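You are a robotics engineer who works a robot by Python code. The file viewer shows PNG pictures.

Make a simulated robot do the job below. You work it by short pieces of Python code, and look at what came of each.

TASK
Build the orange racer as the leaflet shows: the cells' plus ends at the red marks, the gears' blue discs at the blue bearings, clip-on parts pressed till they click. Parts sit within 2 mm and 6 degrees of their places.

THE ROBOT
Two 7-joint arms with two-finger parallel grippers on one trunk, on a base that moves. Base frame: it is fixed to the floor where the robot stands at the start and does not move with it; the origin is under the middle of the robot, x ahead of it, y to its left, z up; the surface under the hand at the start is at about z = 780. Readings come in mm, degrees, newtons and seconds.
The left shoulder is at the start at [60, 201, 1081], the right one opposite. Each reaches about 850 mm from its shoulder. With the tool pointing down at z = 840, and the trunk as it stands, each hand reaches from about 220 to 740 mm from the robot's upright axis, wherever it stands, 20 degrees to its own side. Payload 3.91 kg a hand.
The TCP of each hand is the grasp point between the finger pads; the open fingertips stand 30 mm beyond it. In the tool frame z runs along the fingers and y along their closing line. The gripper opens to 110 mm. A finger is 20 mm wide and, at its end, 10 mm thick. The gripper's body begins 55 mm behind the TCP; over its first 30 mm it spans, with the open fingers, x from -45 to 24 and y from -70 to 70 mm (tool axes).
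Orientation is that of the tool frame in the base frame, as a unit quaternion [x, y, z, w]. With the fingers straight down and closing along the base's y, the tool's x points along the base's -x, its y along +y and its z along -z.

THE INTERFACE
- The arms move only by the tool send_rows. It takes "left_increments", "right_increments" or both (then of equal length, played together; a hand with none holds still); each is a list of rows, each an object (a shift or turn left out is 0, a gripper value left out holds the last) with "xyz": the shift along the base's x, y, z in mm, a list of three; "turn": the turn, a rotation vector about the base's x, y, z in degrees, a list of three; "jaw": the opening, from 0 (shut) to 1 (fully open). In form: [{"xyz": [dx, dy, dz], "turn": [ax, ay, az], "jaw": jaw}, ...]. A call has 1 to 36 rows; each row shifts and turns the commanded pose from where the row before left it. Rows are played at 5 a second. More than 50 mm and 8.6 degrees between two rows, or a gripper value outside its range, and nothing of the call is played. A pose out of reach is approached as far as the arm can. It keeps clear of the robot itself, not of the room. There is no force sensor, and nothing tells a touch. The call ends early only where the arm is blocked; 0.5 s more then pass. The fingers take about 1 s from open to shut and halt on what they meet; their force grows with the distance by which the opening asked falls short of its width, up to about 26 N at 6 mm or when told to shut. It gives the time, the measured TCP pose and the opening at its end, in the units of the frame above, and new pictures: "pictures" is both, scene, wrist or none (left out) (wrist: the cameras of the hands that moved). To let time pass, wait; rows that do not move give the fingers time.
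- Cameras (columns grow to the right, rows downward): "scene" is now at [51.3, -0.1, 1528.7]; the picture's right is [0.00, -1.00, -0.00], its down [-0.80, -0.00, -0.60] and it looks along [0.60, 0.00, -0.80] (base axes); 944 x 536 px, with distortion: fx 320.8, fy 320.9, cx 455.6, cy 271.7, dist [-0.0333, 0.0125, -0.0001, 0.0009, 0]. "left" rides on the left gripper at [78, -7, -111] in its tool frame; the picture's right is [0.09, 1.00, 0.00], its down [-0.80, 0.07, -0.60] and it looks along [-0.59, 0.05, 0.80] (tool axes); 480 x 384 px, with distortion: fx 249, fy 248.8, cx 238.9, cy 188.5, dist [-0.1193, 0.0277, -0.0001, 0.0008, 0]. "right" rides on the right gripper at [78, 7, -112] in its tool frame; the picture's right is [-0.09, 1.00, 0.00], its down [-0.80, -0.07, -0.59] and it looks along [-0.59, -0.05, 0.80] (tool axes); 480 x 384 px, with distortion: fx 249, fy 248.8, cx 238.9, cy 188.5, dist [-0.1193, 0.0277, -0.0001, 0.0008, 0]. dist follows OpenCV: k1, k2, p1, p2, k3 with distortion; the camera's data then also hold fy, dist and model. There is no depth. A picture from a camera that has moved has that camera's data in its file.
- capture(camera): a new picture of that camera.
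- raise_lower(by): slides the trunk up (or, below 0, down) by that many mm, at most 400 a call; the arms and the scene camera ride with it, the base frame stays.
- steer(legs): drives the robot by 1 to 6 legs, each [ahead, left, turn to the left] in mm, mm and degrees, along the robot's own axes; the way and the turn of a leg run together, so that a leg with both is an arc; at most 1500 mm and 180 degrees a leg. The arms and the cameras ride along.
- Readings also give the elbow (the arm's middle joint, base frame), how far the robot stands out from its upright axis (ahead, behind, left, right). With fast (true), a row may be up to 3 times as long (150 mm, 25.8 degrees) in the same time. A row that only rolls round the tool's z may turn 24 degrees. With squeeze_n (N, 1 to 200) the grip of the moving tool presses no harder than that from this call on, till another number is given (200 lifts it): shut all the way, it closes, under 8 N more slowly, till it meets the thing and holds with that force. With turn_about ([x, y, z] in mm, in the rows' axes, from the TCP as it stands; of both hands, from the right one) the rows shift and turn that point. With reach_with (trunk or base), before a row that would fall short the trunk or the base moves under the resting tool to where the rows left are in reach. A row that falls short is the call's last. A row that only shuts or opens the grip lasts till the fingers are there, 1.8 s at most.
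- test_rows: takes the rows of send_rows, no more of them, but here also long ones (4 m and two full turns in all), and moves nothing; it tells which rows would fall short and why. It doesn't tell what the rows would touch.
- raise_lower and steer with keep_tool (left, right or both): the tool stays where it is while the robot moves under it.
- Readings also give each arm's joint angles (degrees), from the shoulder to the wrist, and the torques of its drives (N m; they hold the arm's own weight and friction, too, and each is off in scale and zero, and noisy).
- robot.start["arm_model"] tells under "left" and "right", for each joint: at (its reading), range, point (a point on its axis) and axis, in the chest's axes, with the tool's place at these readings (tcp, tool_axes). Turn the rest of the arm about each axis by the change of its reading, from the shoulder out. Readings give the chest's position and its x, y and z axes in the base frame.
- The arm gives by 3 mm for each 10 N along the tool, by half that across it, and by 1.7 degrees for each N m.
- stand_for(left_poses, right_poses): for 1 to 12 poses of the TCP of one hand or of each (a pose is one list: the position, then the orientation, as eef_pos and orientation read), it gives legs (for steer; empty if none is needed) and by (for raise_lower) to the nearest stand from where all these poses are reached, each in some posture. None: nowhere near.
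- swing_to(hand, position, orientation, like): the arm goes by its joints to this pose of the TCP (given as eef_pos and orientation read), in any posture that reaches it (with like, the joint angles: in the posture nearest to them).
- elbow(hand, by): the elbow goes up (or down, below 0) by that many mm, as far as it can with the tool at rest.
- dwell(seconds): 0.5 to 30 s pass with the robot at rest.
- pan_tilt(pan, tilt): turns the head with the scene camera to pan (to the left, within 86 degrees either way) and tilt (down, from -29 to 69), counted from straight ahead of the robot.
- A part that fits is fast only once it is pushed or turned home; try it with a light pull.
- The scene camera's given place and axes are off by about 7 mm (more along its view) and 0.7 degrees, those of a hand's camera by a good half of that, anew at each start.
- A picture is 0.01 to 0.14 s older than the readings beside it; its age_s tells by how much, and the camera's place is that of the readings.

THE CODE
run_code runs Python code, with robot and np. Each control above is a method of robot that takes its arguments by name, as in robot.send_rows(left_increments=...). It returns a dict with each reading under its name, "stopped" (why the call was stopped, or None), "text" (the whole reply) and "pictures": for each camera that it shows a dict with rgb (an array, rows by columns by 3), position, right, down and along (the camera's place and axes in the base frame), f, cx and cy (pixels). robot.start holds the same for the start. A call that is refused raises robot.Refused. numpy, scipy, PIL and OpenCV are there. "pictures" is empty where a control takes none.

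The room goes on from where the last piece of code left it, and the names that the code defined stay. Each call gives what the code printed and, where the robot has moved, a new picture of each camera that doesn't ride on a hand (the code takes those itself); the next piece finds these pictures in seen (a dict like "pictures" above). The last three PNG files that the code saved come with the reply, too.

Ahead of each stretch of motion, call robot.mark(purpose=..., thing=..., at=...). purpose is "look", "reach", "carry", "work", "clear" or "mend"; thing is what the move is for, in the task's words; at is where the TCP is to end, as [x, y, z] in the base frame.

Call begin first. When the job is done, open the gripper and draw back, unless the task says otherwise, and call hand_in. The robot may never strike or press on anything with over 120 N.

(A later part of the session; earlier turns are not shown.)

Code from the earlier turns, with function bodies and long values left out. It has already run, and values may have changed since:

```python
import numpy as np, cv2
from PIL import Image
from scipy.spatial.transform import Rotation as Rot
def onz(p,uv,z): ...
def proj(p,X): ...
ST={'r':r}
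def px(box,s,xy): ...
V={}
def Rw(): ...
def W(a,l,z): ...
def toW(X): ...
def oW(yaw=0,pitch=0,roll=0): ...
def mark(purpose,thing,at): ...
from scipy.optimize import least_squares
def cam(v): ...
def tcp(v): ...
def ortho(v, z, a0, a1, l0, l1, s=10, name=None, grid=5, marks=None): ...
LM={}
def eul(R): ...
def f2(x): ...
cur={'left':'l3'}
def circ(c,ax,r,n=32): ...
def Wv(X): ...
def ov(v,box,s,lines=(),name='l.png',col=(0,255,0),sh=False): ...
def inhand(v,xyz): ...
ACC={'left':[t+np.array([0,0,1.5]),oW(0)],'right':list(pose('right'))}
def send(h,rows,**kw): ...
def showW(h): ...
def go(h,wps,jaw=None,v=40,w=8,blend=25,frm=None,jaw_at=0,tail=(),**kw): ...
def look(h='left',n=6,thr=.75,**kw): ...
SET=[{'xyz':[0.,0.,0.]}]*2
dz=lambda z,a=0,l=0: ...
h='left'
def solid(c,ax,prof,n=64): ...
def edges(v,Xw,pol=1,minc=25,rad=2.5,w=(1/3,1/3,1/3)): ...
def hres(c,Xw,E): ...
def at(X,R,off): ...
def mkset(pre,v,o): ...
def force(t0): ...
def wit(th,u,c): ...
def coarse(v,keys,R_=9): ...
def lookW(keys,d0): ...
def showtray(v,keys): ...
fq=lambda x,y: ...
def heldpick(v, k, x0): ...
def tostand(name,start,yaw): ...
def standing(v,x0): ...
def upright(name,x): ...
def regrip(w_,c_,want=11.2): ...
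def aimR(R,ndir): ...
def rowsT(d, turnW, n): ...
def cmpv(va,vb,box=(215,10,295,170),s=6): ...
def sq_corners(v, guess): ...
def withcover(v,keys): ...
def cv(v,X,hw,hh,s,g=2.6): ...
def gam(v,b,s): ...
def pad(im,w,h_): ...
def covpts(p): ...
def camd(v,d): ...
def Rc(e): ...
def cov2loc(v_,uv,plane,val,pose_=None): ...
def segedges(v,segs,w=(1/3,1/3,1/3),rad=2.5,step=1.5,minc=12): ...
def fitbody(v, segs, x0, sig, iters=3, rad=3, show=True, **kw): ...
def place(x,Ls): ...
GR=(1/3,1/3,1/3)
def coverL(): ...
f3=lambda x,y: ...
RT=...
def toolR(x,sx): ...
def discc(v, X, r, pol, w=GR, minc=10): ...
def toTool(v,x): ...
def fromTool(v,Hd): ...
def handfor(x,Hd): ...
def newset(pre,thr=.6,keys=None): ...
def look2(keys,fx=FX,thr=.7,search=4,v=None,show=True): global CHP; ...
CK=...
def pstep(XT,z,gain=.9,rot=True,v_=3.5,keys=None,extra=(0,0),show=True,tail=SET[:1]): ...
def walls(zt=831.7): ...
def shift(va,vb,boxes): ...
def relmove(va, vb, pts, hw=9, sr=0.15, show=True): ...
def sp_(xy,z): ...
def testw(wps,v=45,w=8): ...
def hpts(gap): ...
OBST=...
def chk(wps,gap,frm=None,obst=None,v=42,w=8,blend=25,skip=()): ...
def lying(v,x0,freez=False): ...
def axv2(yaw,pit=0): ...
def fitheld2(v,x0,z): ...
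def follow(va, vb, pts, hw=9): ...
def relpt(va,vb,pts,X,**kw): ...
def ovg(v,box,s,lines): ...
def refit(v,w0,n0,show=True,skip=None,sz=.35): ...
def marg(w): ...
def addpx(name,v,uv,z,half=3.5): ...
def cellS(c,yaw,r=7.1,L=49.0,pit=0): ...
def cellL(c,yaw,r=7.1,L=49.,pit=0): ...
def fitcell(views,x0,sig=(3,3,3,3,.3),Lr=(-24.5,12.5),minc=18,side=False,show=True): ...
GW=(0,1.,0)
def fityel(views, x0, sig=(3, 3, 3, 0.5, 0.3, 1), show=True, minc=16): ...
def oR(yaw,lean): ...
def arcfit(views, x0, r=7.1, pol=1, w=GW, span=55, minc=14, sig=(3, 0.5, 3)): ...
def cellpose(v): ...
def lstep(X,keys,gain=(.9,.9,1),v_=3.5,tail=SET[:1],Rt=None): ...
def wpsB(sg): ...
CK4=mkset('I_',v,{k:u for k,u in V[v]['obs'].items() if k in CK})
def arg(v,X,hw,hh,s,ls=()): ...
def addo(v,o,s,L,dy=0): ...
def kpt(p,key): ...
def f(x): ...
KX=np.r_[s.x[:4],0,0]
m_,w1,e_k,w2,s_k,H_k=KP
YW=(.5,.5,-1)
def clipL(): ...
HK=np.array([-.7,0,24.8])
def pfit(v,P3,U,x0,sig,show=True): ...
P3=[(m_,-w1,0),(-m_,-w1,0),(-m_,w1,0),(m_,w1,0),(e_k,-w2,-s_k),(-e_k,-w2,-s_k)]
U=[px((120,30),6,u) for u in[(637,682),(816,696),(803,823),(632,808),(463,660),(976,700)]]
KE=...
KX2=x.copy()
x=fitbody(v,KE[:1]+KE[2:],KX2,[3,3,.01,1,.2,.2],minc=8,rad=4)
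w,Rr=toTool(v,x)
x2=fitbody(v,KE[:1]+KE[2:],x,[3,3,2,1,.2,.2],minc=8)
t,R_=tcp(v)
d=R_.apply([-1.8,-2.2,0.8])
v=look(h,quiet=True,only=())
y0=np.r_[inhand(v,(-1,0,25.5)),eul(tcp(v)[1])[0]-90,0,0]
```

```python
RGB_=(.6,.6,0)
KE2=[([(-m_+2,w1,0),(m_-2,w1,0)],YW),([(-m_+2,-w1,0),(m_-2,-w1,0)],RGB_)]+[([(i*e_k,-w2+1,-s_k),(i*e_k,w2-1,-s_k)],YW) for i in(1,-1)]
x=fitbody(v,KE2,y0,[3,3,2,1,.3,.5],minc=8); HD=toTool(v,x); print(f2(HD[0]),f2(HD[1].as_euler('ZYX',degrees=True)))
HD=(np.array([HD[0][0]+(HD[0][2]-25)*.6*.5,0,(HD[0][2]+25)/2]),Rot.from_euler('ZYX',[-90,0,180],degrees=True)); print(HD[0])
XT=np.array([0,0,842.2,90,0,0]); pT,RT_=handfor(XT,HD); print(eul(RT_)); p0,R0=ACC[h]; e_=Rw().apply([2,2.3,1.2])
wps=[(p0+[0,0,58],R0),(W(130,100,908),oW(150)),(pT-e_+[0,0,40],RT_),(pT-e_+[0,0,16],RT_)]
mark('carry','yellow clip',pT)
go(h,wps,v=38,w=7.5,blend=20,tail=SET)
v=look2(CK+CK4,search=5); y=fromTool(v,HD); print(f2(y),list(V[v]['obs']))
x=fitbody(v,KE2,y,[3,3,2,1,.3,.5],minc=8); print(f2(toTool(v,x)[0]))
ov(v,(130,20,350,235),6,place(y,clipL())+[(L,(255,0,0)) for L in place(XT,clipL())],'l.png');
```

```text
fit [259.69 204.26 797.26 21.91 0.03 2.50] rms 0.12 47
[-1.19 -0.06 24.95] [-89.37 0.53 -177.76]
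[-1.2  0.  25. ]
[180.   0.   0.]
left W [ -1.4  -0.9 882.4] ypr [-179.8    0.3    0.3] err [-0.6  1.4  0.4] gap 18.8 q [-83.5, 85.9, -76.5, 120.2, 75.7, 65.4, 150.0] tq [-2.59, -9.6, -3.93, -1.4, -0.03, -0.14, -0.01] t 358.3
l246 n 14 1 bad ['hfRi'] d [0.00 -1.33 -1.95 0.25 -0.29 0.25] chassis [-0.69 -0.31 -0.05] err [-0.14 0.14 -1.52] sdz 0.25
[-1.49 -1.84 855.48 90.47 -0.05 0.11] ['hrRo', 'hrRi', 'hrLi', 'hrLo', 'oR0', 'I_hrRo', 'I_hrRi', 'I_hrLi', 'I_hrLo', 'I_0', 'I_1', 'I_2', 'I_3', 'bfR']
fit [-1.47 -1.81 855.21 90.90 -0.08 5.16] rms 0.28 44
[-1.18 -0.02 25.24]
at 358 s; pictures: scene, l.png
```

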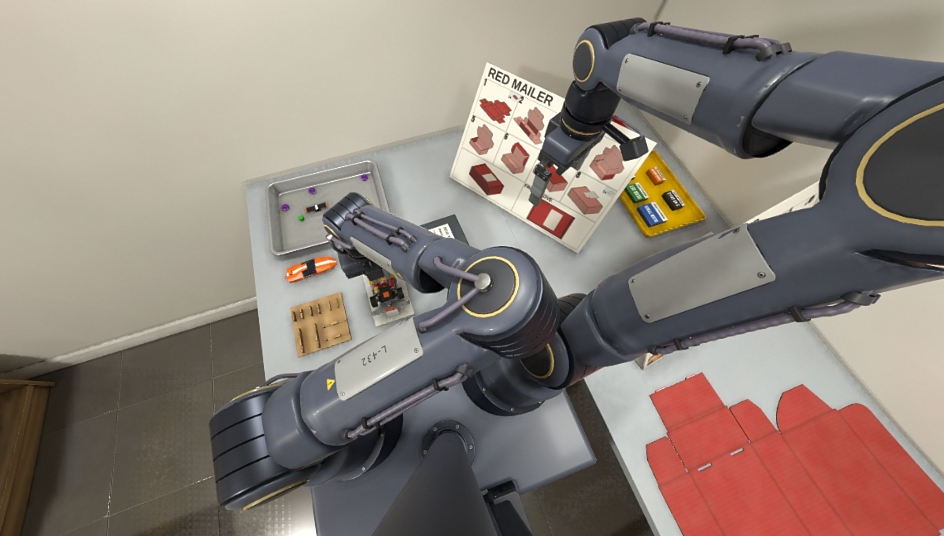

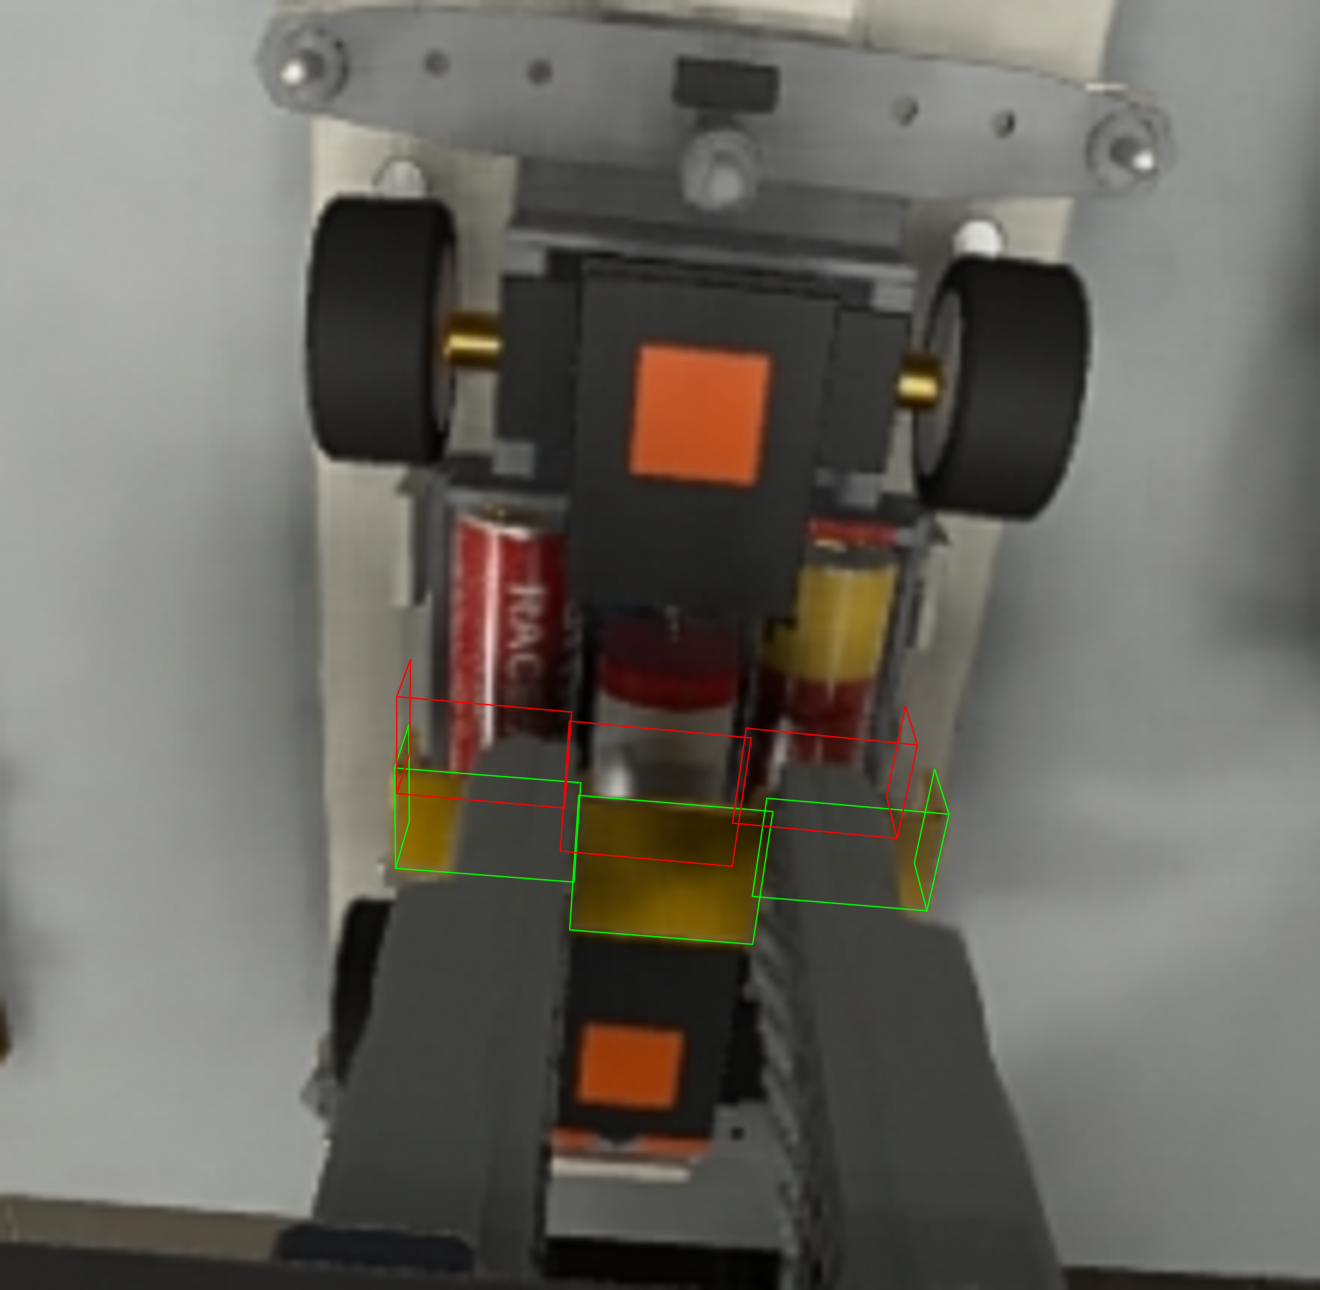

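```python
o={k:u for k,u in V[v]['obs'].items() if k in CK[:4]}; CK5=mkset('J_',v,o)
for i,(xy,z) in enumerate([((640,345),840),((772,353),840),((757,486),840),((629,475),840),((588,1023),840),((683,1030),840),((676,1108),840),((578,1103),840),((853,531),831),((513,457),831.7),((858,488),831.7),((727,85),823)]): CK5.append(addpx('J_%d'%i,v,px((130,20),6,xy),z))
print([f2(toW(LM[k]['X'])) for k in CK5[4:12]])
v=look2(CK5,v=v); VR=v
y=pstep(XT,848.5,keys=CK5); v=cur[h]
ov(v,(170,100,310,215),9,[(L,(255,0,0)) for L in place(XT,clipL())],'l.png');
```

```text
['[45.98 5.69 840.00]', '[46.51 -6.62 840.00]', '[33.86 -6.90 840.00]', '[33.67 5.62 840.00]', '[-33.11 4.77 840.00]', '[-32.98 -6.89 840.00]', '[-45.46 -7.35 840.00]', '[-45.95 5.15 840.00]']
l246 n 16 1 bad [] d [0.05 -0.97 -1.91 0.06 -0.14 0.22] chassis [-0.83 -0.14 -0.11] err [-0.21 0.49 -1.49] sdz 0.16
l247 n 16 1 bad [] d [-0.81 -0.88 0.16 -0.07 0.05 0.26] chassis [-0.54 -0.06 -0.11] err [2.05 1.57 -1.00] sdz 0.16
cmd [1.31 1.58 -7.02] got [3.18 2.48 -6.52] now [1.72 0.72 848.99 89.97 0.24 0.23] gap 18.8 tq [-2.48, -9.01, -3.61, -1.56, 0.0, -0.18, 0.08]
at 359 s; pictures: scene, l.png
```

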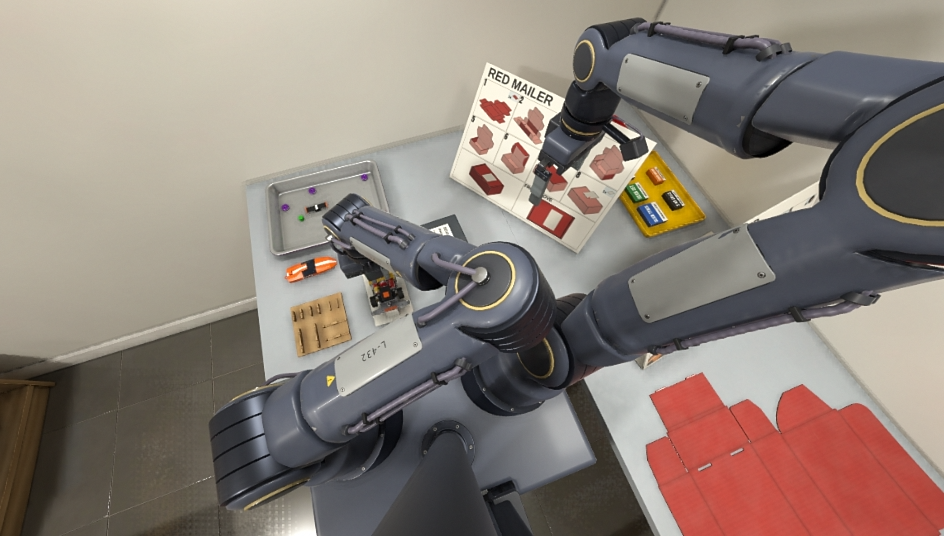

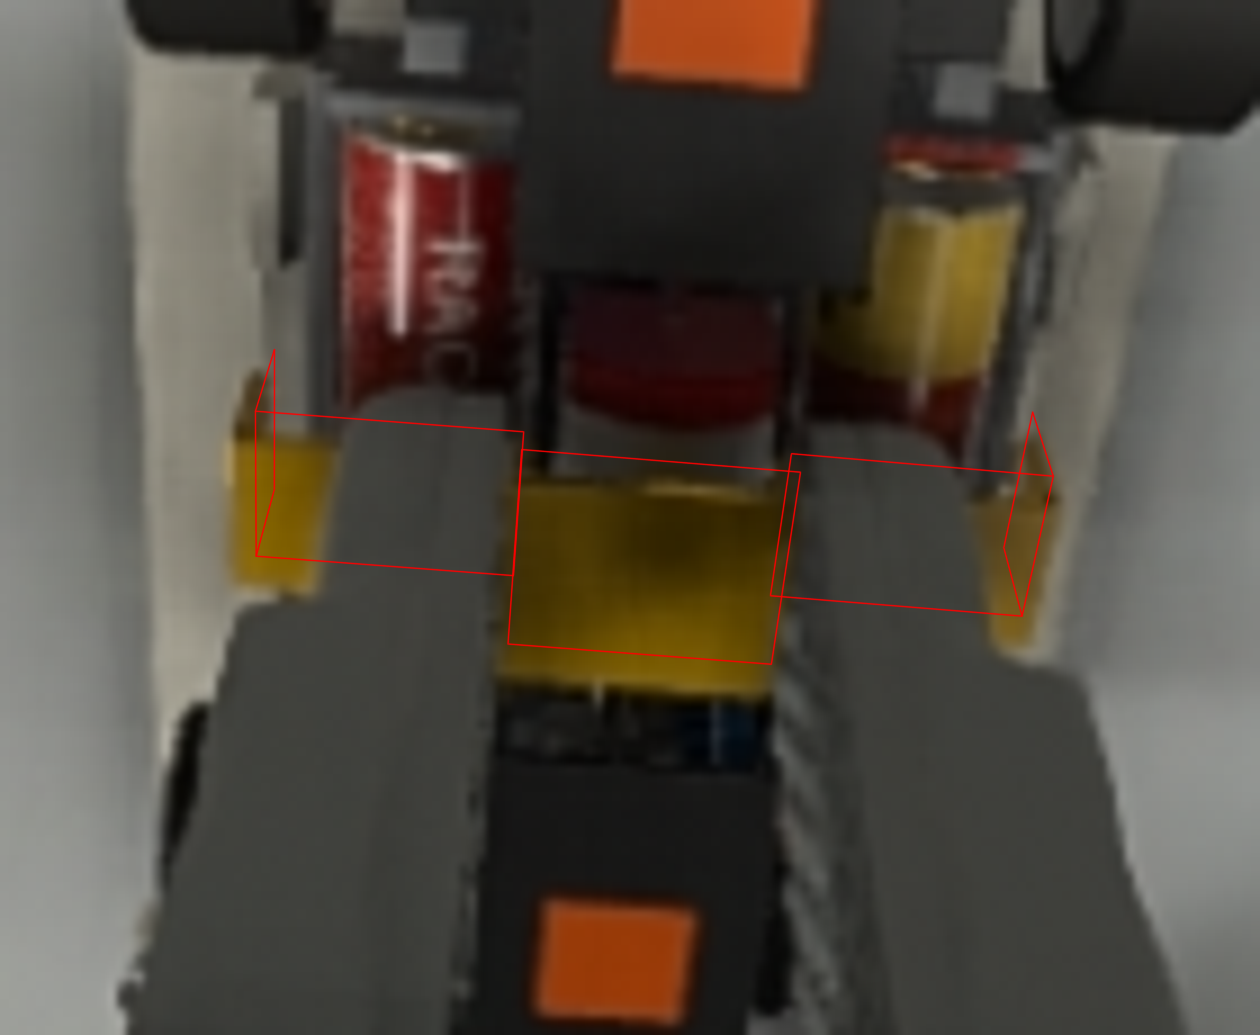

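```python
XT=np.array([0.2,-0.7,842.2,90.3,0,0]); TQ0=list(ST['r']['left_joint torques'])
y=pstep(XT,845.2,keys=CK5,gain=.8,v_=2); print(f2(force(TQ0))); v=cur[h]
ov(v,(170,100,310,215),9,[(L,(255,0,0)) for L in place(XT,clipL())],'l.png');
```

```text
l248 n 16 1 bad [] d [0.09 -1.09 -1.15 -0.07 -0.05 0.25] chassis [-1.01 -0.06 -0.24] err [1.46 0.97 -1.02] sdz 0.15
cmd [-1.21 -1.14 -3.79] got [-1.30 -1.71 -3.82] now [0.42 -0.99 845.18 90.33 -0.06 -0.06] gap 18.8 tq [-1.98, -9.77, -3.64, -1.27, 0.01, -0.1, 0.0]
[-0.39 0.03 1.13]
at 360 s; pictures: scene, l.png
```

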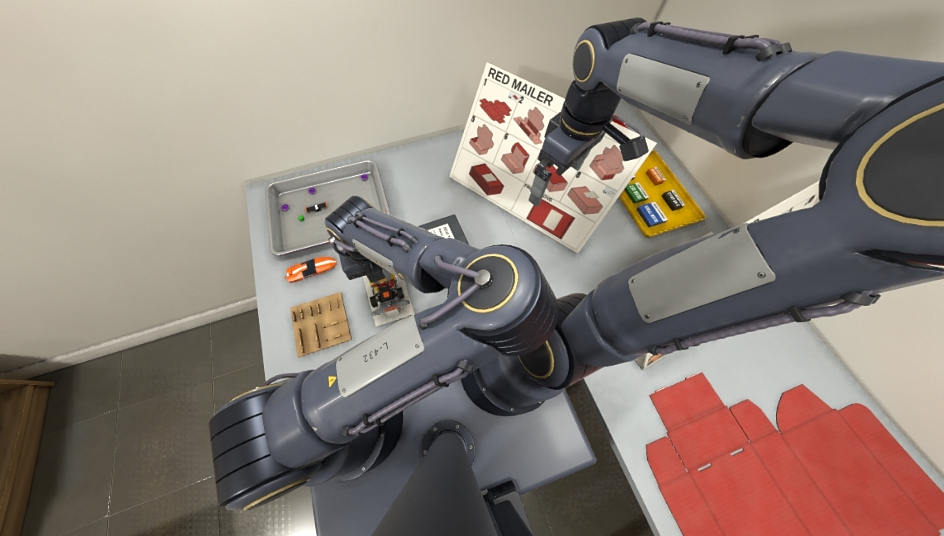

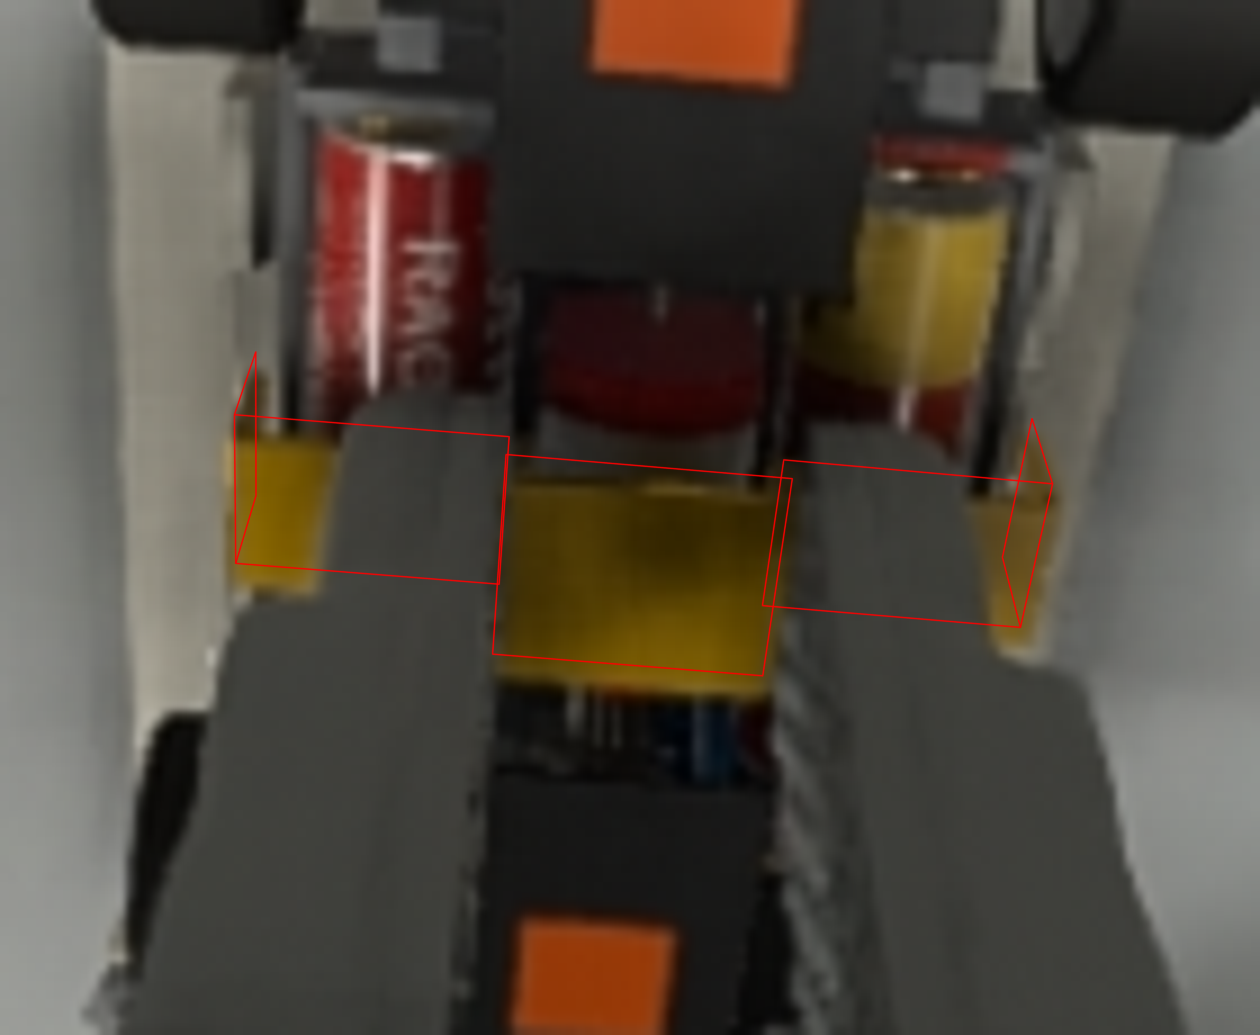

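```python
mark('work','yellow clip: press till it clicks',ACC[h][0]+[0,0,-7])
y=pstep(XT,839.7,keys=CK5,gain=.7,v_=2,rot=False); print(f2(force(TQ0))); v=cur[h]
shift('l248',v,dict(left=(192,144,210,168),right=(278,150,292,174),far=(226,170,256,182)))
ov(v,(170,100,310,215),9,[(L,(255,0,0)) for L in place(XT,clipL())],'l.png');
```

```text
l249 n 16 1 bad [] d [-0.76 -1.24 -0.94 -0.05 -0.05 0.27] chassis [-0.79 0.15 0.10] err [2.31 1.38 0.67] sdz 0.15
cmd [-0.15 0.20 -5.48] got [0.46 0.35 -3.79] now [0.88 -0.64 841.39 90.11 0.04 -0.06] gap 18.8 tq [-2.71, -8.4, -2.65, -1.19, -0.06, -0.03, 0.04]
[-0.81 -0.24 -2.72]
{'left': ('[-0.26 0.20]', 0.964), 'right': ('[0.98 0.24]', 0.891), 'far': ('[-0.08 0.90]', 0.701)}
at 361 s; pictures: scene, l.png
```

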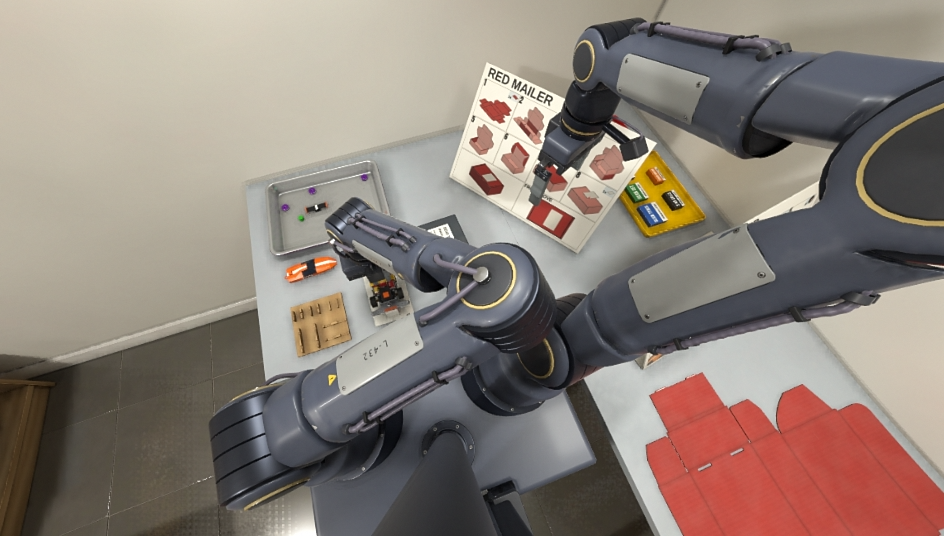

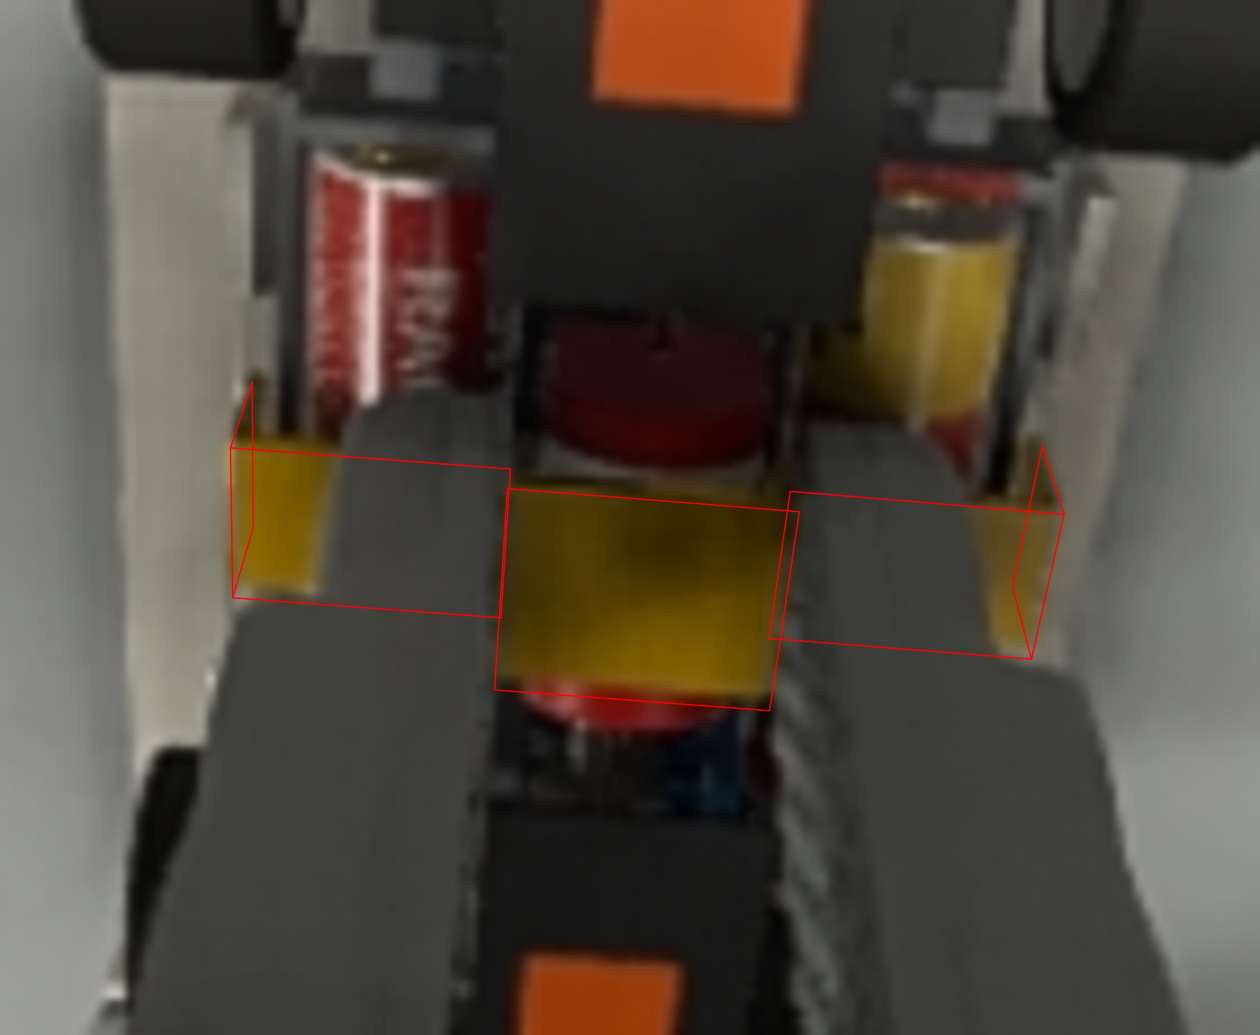

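```python
send(h,[dz(-2.2,-.4),dz(-2.0,-.2)]+SET[:1]); v=look2(CK5); y=fromTool(v,HD); print(f2(y),f2(force(TQ0)),V[v]['gap']); vp=v
cmpv('l249',v,(185,115,300,200),6)
```

```text
l250 n 16 1 bad [] d [-0.57 -1.27 -0.96 -0.08 -0.16 0.22] chassis [-0.63 0.16 0.03] err [3.00 1.39 4.85] sdz 0.15
[0.87 -0.64 841.36 90.14 0.03 -0.18] [-2.52 -0.15 -7.08] 18.8
at 362 s; pictures: scene, l.png
```

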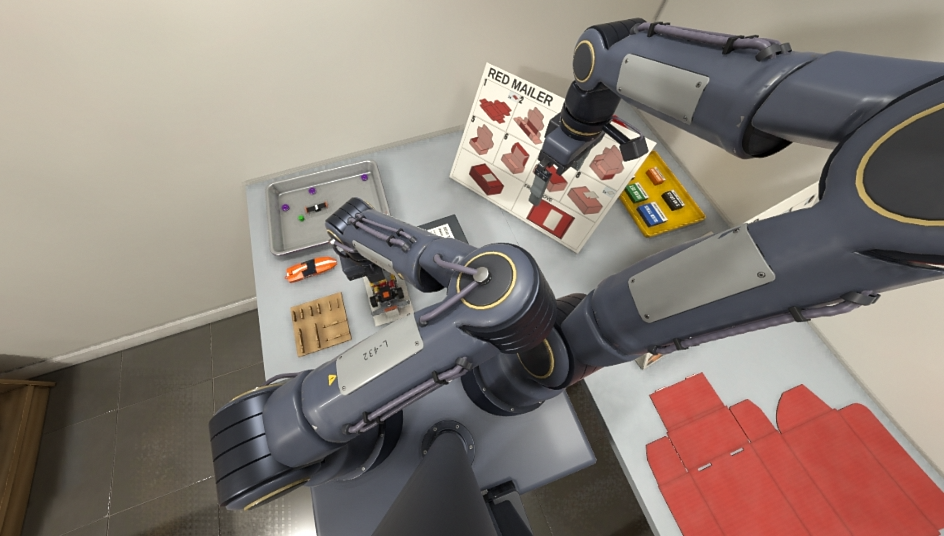

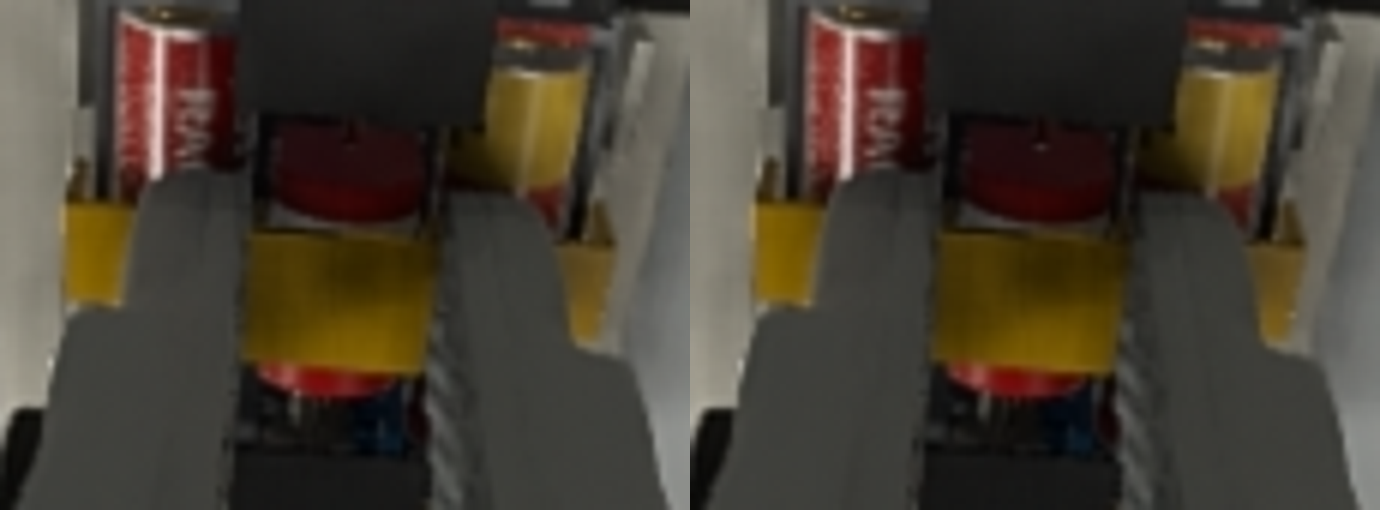

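```python
mark('work','yellow clip: light pull check',ACC[h][0]+[0,0,8])
send(h,[dz(3.6,.3),dz(2.8,.2),dz(1.8)]+SET[:1]); v=look2(CK5); y=fromTool(v,HD); print(f2(y),f2(force(TQ0)))
ov(v,(0,0,480,250),3,[],'l.png');
```

```text
l251 n 16 1 bad [] d [0.74 -0.31 -4.76 0.19 0.75 0.19] chassis [-1.41 0.09 -0.22] err [1.92 1.24 -3.25] sdz 0.15
[0.85 -0.68 841.47 90.24 -0.01 0.32] [-3.81 0.05 2.91]
at 362 s; pictures: scene, l.png
```

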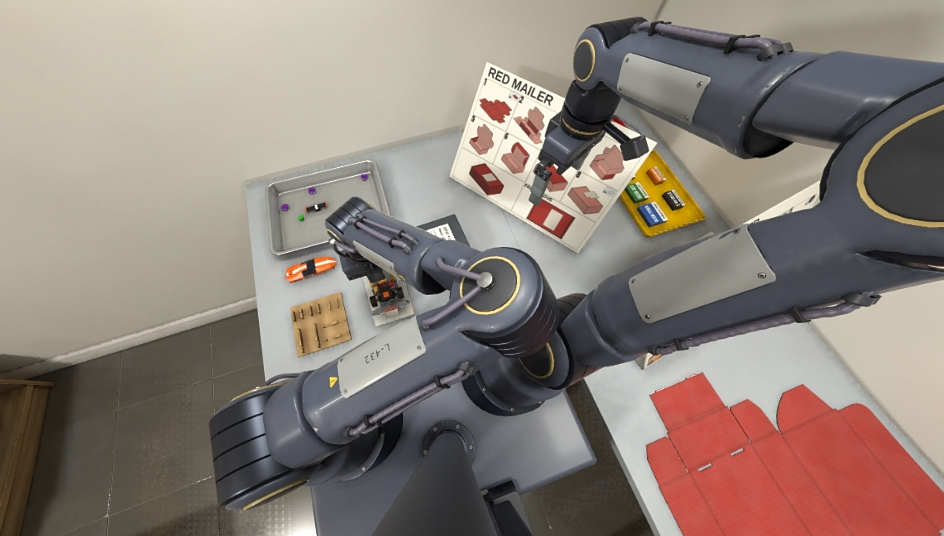

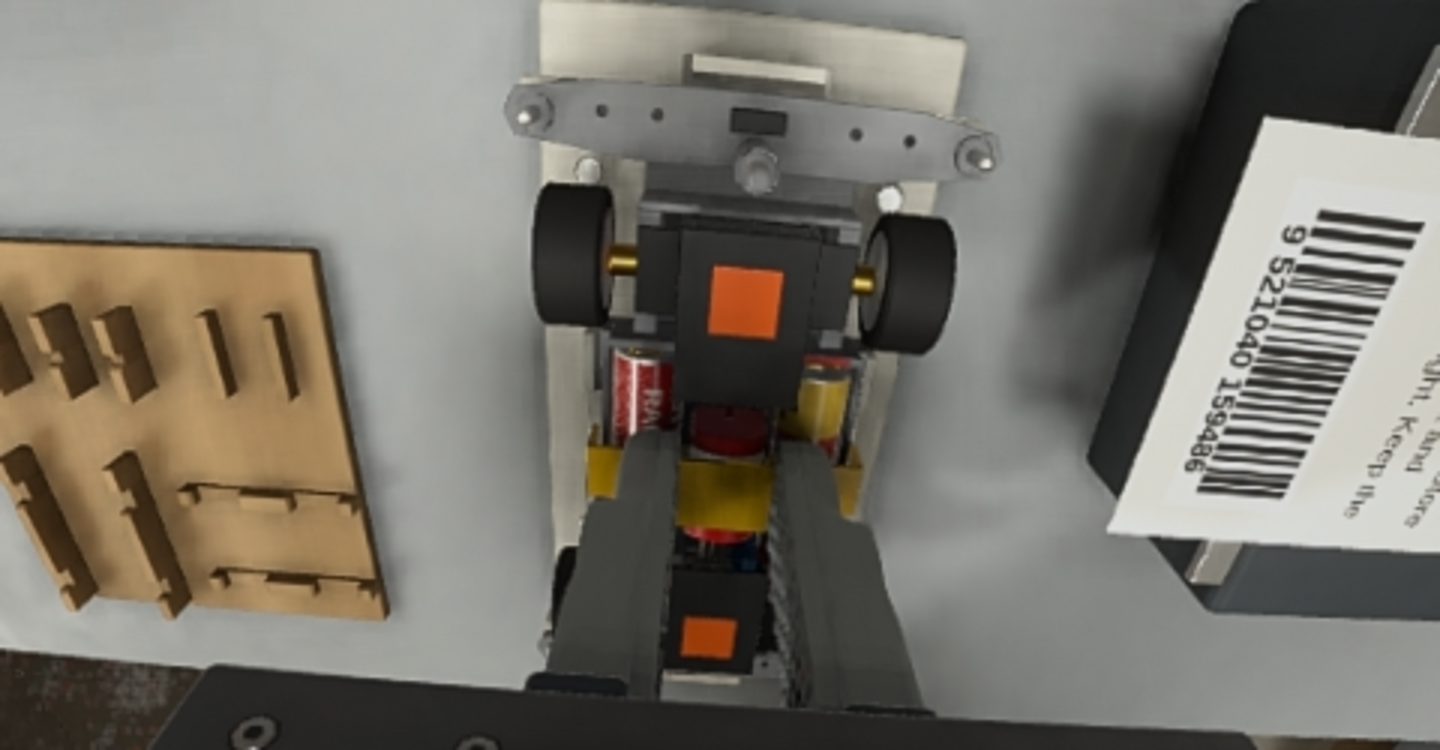

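```python
mark('clear','yellow clip',ACC[h][0]+[0,0,25])
send(h,[dz(-2.0,.3),dz(-1.3,.1)]+SET[:1]); v=look2(CK5); print(f2(force(TQ0)))
Image.fromarray(np.hstack([ortho('l175',780,290,400,-75,25,7,grid=5),ortho('l243',780,290,400,160,255,7,grid=5)])).save('l.png')
Image.fromarray(np.hstack([ortho('l103',780,290,400,-75,25,7,grid=5),ortho('l209',780,290,400,-75,25,7,grid=5)])).save('m.png')
```

```text
l252 n 16 1 bad [] d [-0.00 -0.16 -1.71 -0.08 -0.06 0.25] chassis [-0.97 -0.28 -0.27] err [1.82 0.87 0.00] sdz 0.15
[-2.36 -0.52 1.89]
at 363 s; pictures: scene, l.png, m.png
```

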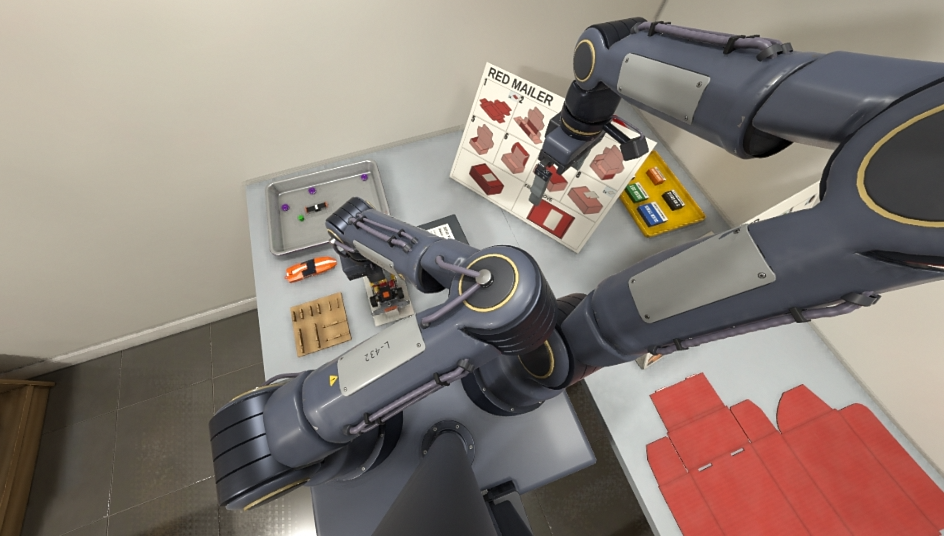

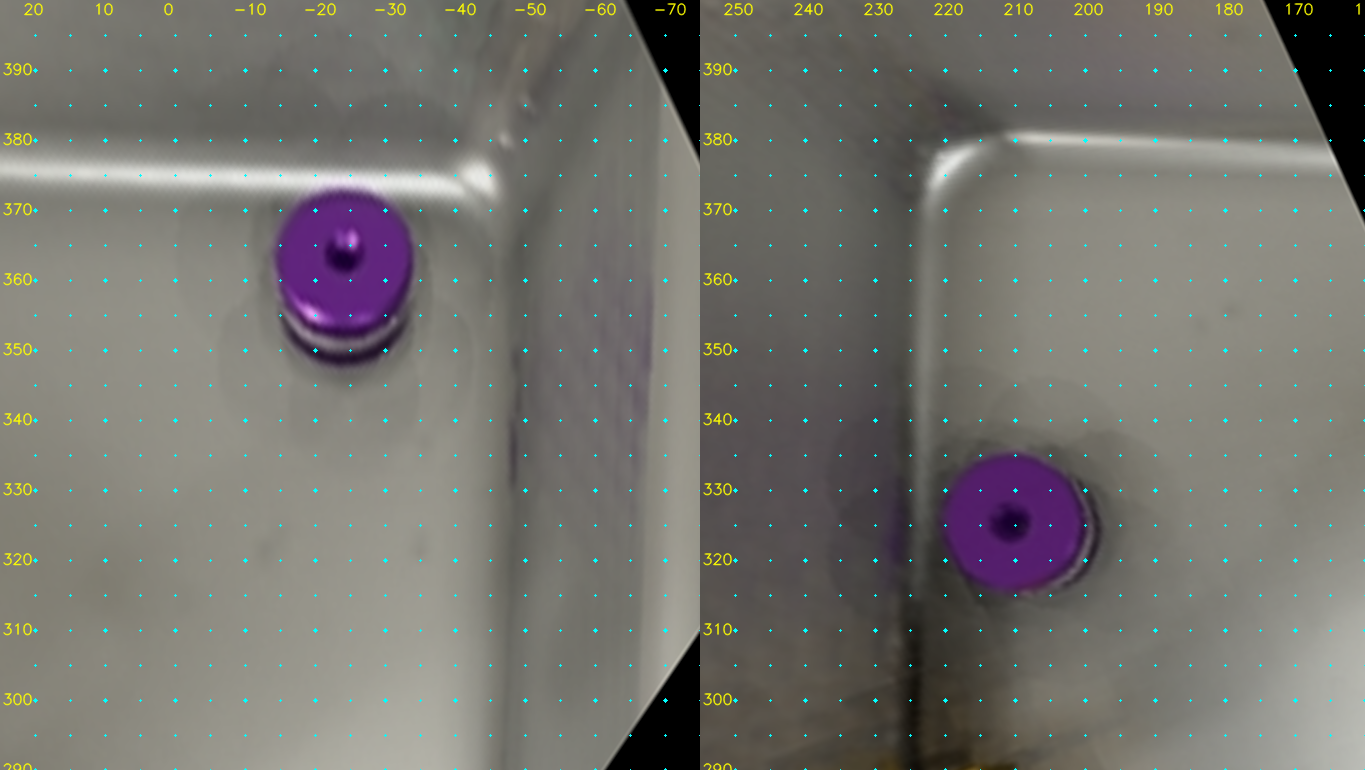

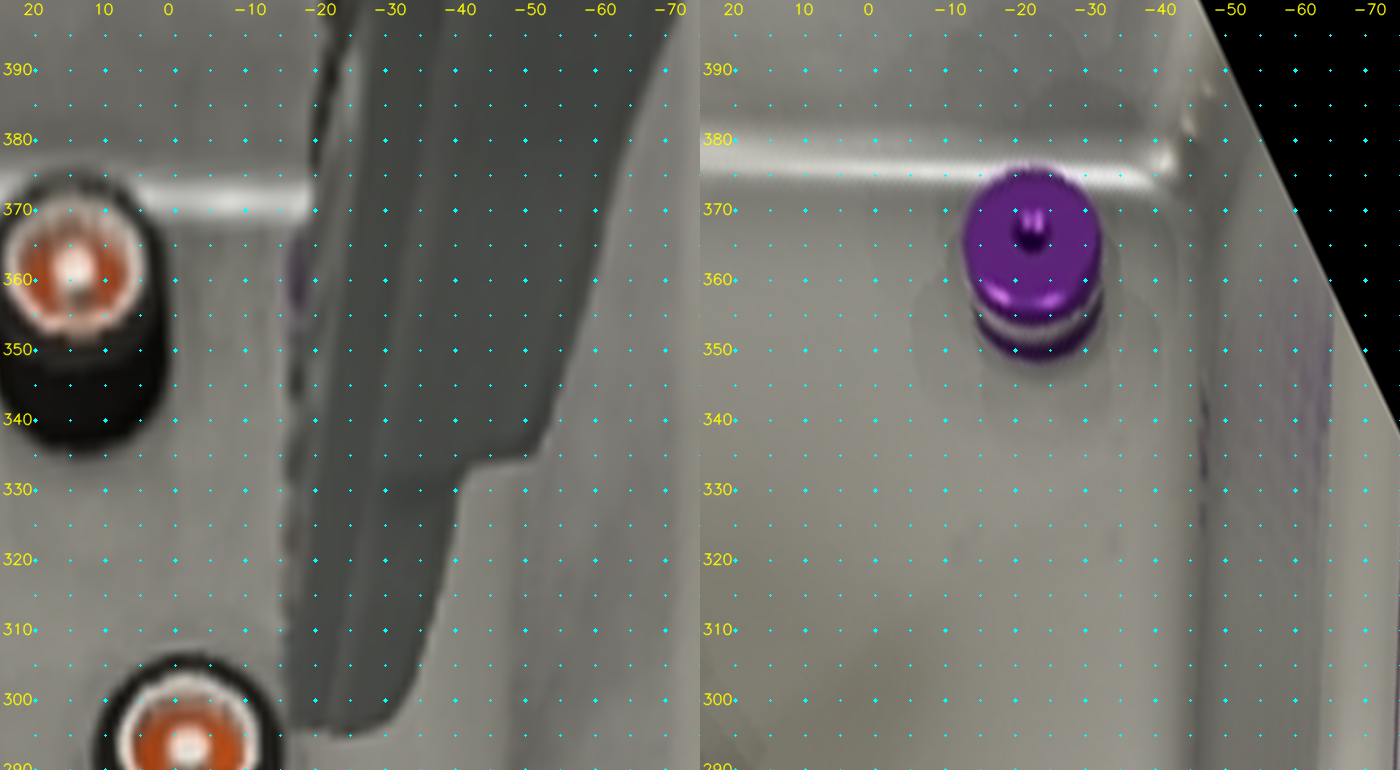

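```python
RO=dict(r=9.5,h=8.0,ch=.7)
def rolS(top,r=None,hh=None,ax=(0,0,1)):
    r=r or RO['r'];hh=hh or RO['h'];ch=RO['ch']; return solid(top,ax,[(0,r-ch),(-ch,r),(-hh+ch,r),(-hh,r-ch)],48)
def rolL(top,ax=(0,0,1)):
    top=np.array(top,float);ax=np.array(ax,float); return [circ(top,ax,RO['r']-RO['ch']),circ(top,ax,2.6),circ(top-ax*(RO['h']-RO['ch']),ax,RO['r'])]
def fitrol(v,x0,sig=(3,3,.01),free=False,show=True,minc=25,sel=None):
    x0=np.r_[x0,RO['r'],RO['h']];x=x0.copy(); sig=np.r_[sig,(1,2) if free else (1e-3,1e-3)]
    for it in range(4):
        E=edges(v,rolS(x[:3],x[3],x[4]),pol=1,minc=minc,rad=5 if it==0 else 2.5,w=GW)
        if sel is not None: k=sel(E[1]); E=(E[0][k],E[1][k])
        s=least_squares(lambda x:np.r_[hres(cam(v),rolS(x[:3],x[3],x[4]),E),(x-x0)/sig*.3],x,loss='soft_l1',f_scale=.3);x=s.x
    if show: print(v,'roller',f2(x),'rms',round(float(np.sqrt(np.mean(s.fun**2))),2),len(E[0]))
    return x[:3]
for k,uv in [('l243',px((120,30),6,(190,493))),('l175',px((0,0),3,(1007,374))),('l175',px((0,0),3,(215,347)))]:
    X=toW(onz(cam(k),[uv],788.8)[0]); fitrol(k,X,free=True)
for k in('l244','l245'): fitrol(k,(324,207,788.8),free=True)
for k in('l208','l209'): fitrol(k,(201,78,788.8),free=True); fitrol(k,(357,-23,788.8),free=True)
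for k in('l166','l167','l139','l121'):
    for n_ in('r1','r2','r3','r4'):
        uv=proj(cam(k),[W(*RT[n_])])[0]
        if 20<uv[0]<460 and 20<uv[1]<140: print(n_,end=' '); fitrol(k,RT[n_],free=True)
```

```text
l243 roller [324.22 207.41 788.80 9.33 11.55] rms 0.57 54
l175 roller [202.24 78.36 788.80 9.30 9.95] rms 0.43 56
l175 roller [356.29 -24.22 788.80 9.32 9.09] rms 0.54 59
l244 roller [324.80 207.34 788.80 9.33 4.38] rms 0.33 51
l245 roller [322.46 206.56 788.80 9.29 4.41] rms 0.3 58
l208 roller [201.61 77.79 788.80 9.33 8.36] rms 0.23 60
l208 roller [354.68 -23.35 788.80 9.27 8.66] rms 0.49 60
l209 roller [203.16 78.08 788.80 9.20 8.65] rms 0.3 65
l209 roller [356.14 -23.24 788.80 9.32 8.32] rms 0.39 66
r3 l166 roller [320.42 202.94 788.30 9.24 8.38] rms 0.39 67
r3 l167 roller [320.62 202.95 788.30 9.17 8.42] rms 0.38 74
r4 l121 roller [352.32 -24.97 788.50 9.15 8.02] rms 0.22 76
at 363 s; pictures: none, as the robot has not moved
```

```python
RO.update(r=9.33,h=8.4); low=lambda n:n[:,1]>-.3
HF=np.array([-4.7,0,24.6]); HR=np.array([3.3,0,24.6]); ZR=788.8
send(h,[dz(-.5),{'jaw':25/110.}]); showW(h)
R3=np.array([324.2,207.3,ZR]); Rr_=oW(90); G=at(R3,Rr_,HF); e_=Rw().apply([2,3.5,.5]); p0,R0=ACC[h]
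mark('reach','first roller',G)
wps=[(p0+[0,0,26],R0),(W(150,105,900),oW(135)),(G-e_+[0,0,55],Rr_),(G-e_+[0,0,16],Rr_)]
OBST.update(rimN=(150,166,-60,238,795,818),rimF=(380,395,-60,238,795,818),rimR=(155,390,-66,-53,795,818),rimL=(155,390,230,244,795,818))
print(chk(wps,25,v=42,blend=16))
go(h,wps,v=42,blend=16,tail=SET)
v=look(h,quiet=True,only=()); x=fitrol(v,R3,sel=low); t,R_=tcp(v); print(f2(R_.inv().apply(W(*x)-t)))
ov(v,(150,70,330,220),8,rolL(x),'l.png');
```

```text
left W [  1.2  -0.6 867.8] ypr [179.8  -0.2   0.2] err [1.9 1.3 1.9] gap 24.5 q [-82.5, 87.4, -74.8, 119.9, 77.8, 64.1, 148.8] tq [-2.78, -8.86, -3.72, -0.97, -0.02, -0.3, 0.06] t 364.1
{'bumpR': (20.1, 'f'), 'mid': (-0.3, 'f'), 'wheelsR': (19.5, 'f'), 'table': (19.4, 'f'), 'wheelsF': (18.0, 'f'), 'rimL': (20.2, 'f')}
left W [324.5 203.1 830.5] ypr [89.8  0.4  0. ] err [2.3 4.  1.6] gap 24.5 q [-13.7, 86.0, -71.5, 41.7, 54.4, 72.9, 68.8] tq [-6.86, -14.67, -2.55, -3.84, 0.08, -0.2, 0.0] t 367.4
l253 roller [323.08 212.14 788.80 9.33 8.40] rms 1.0 8
[-9.06 1.13 41.71]
at 367 s; pictures: scene, l.png
```

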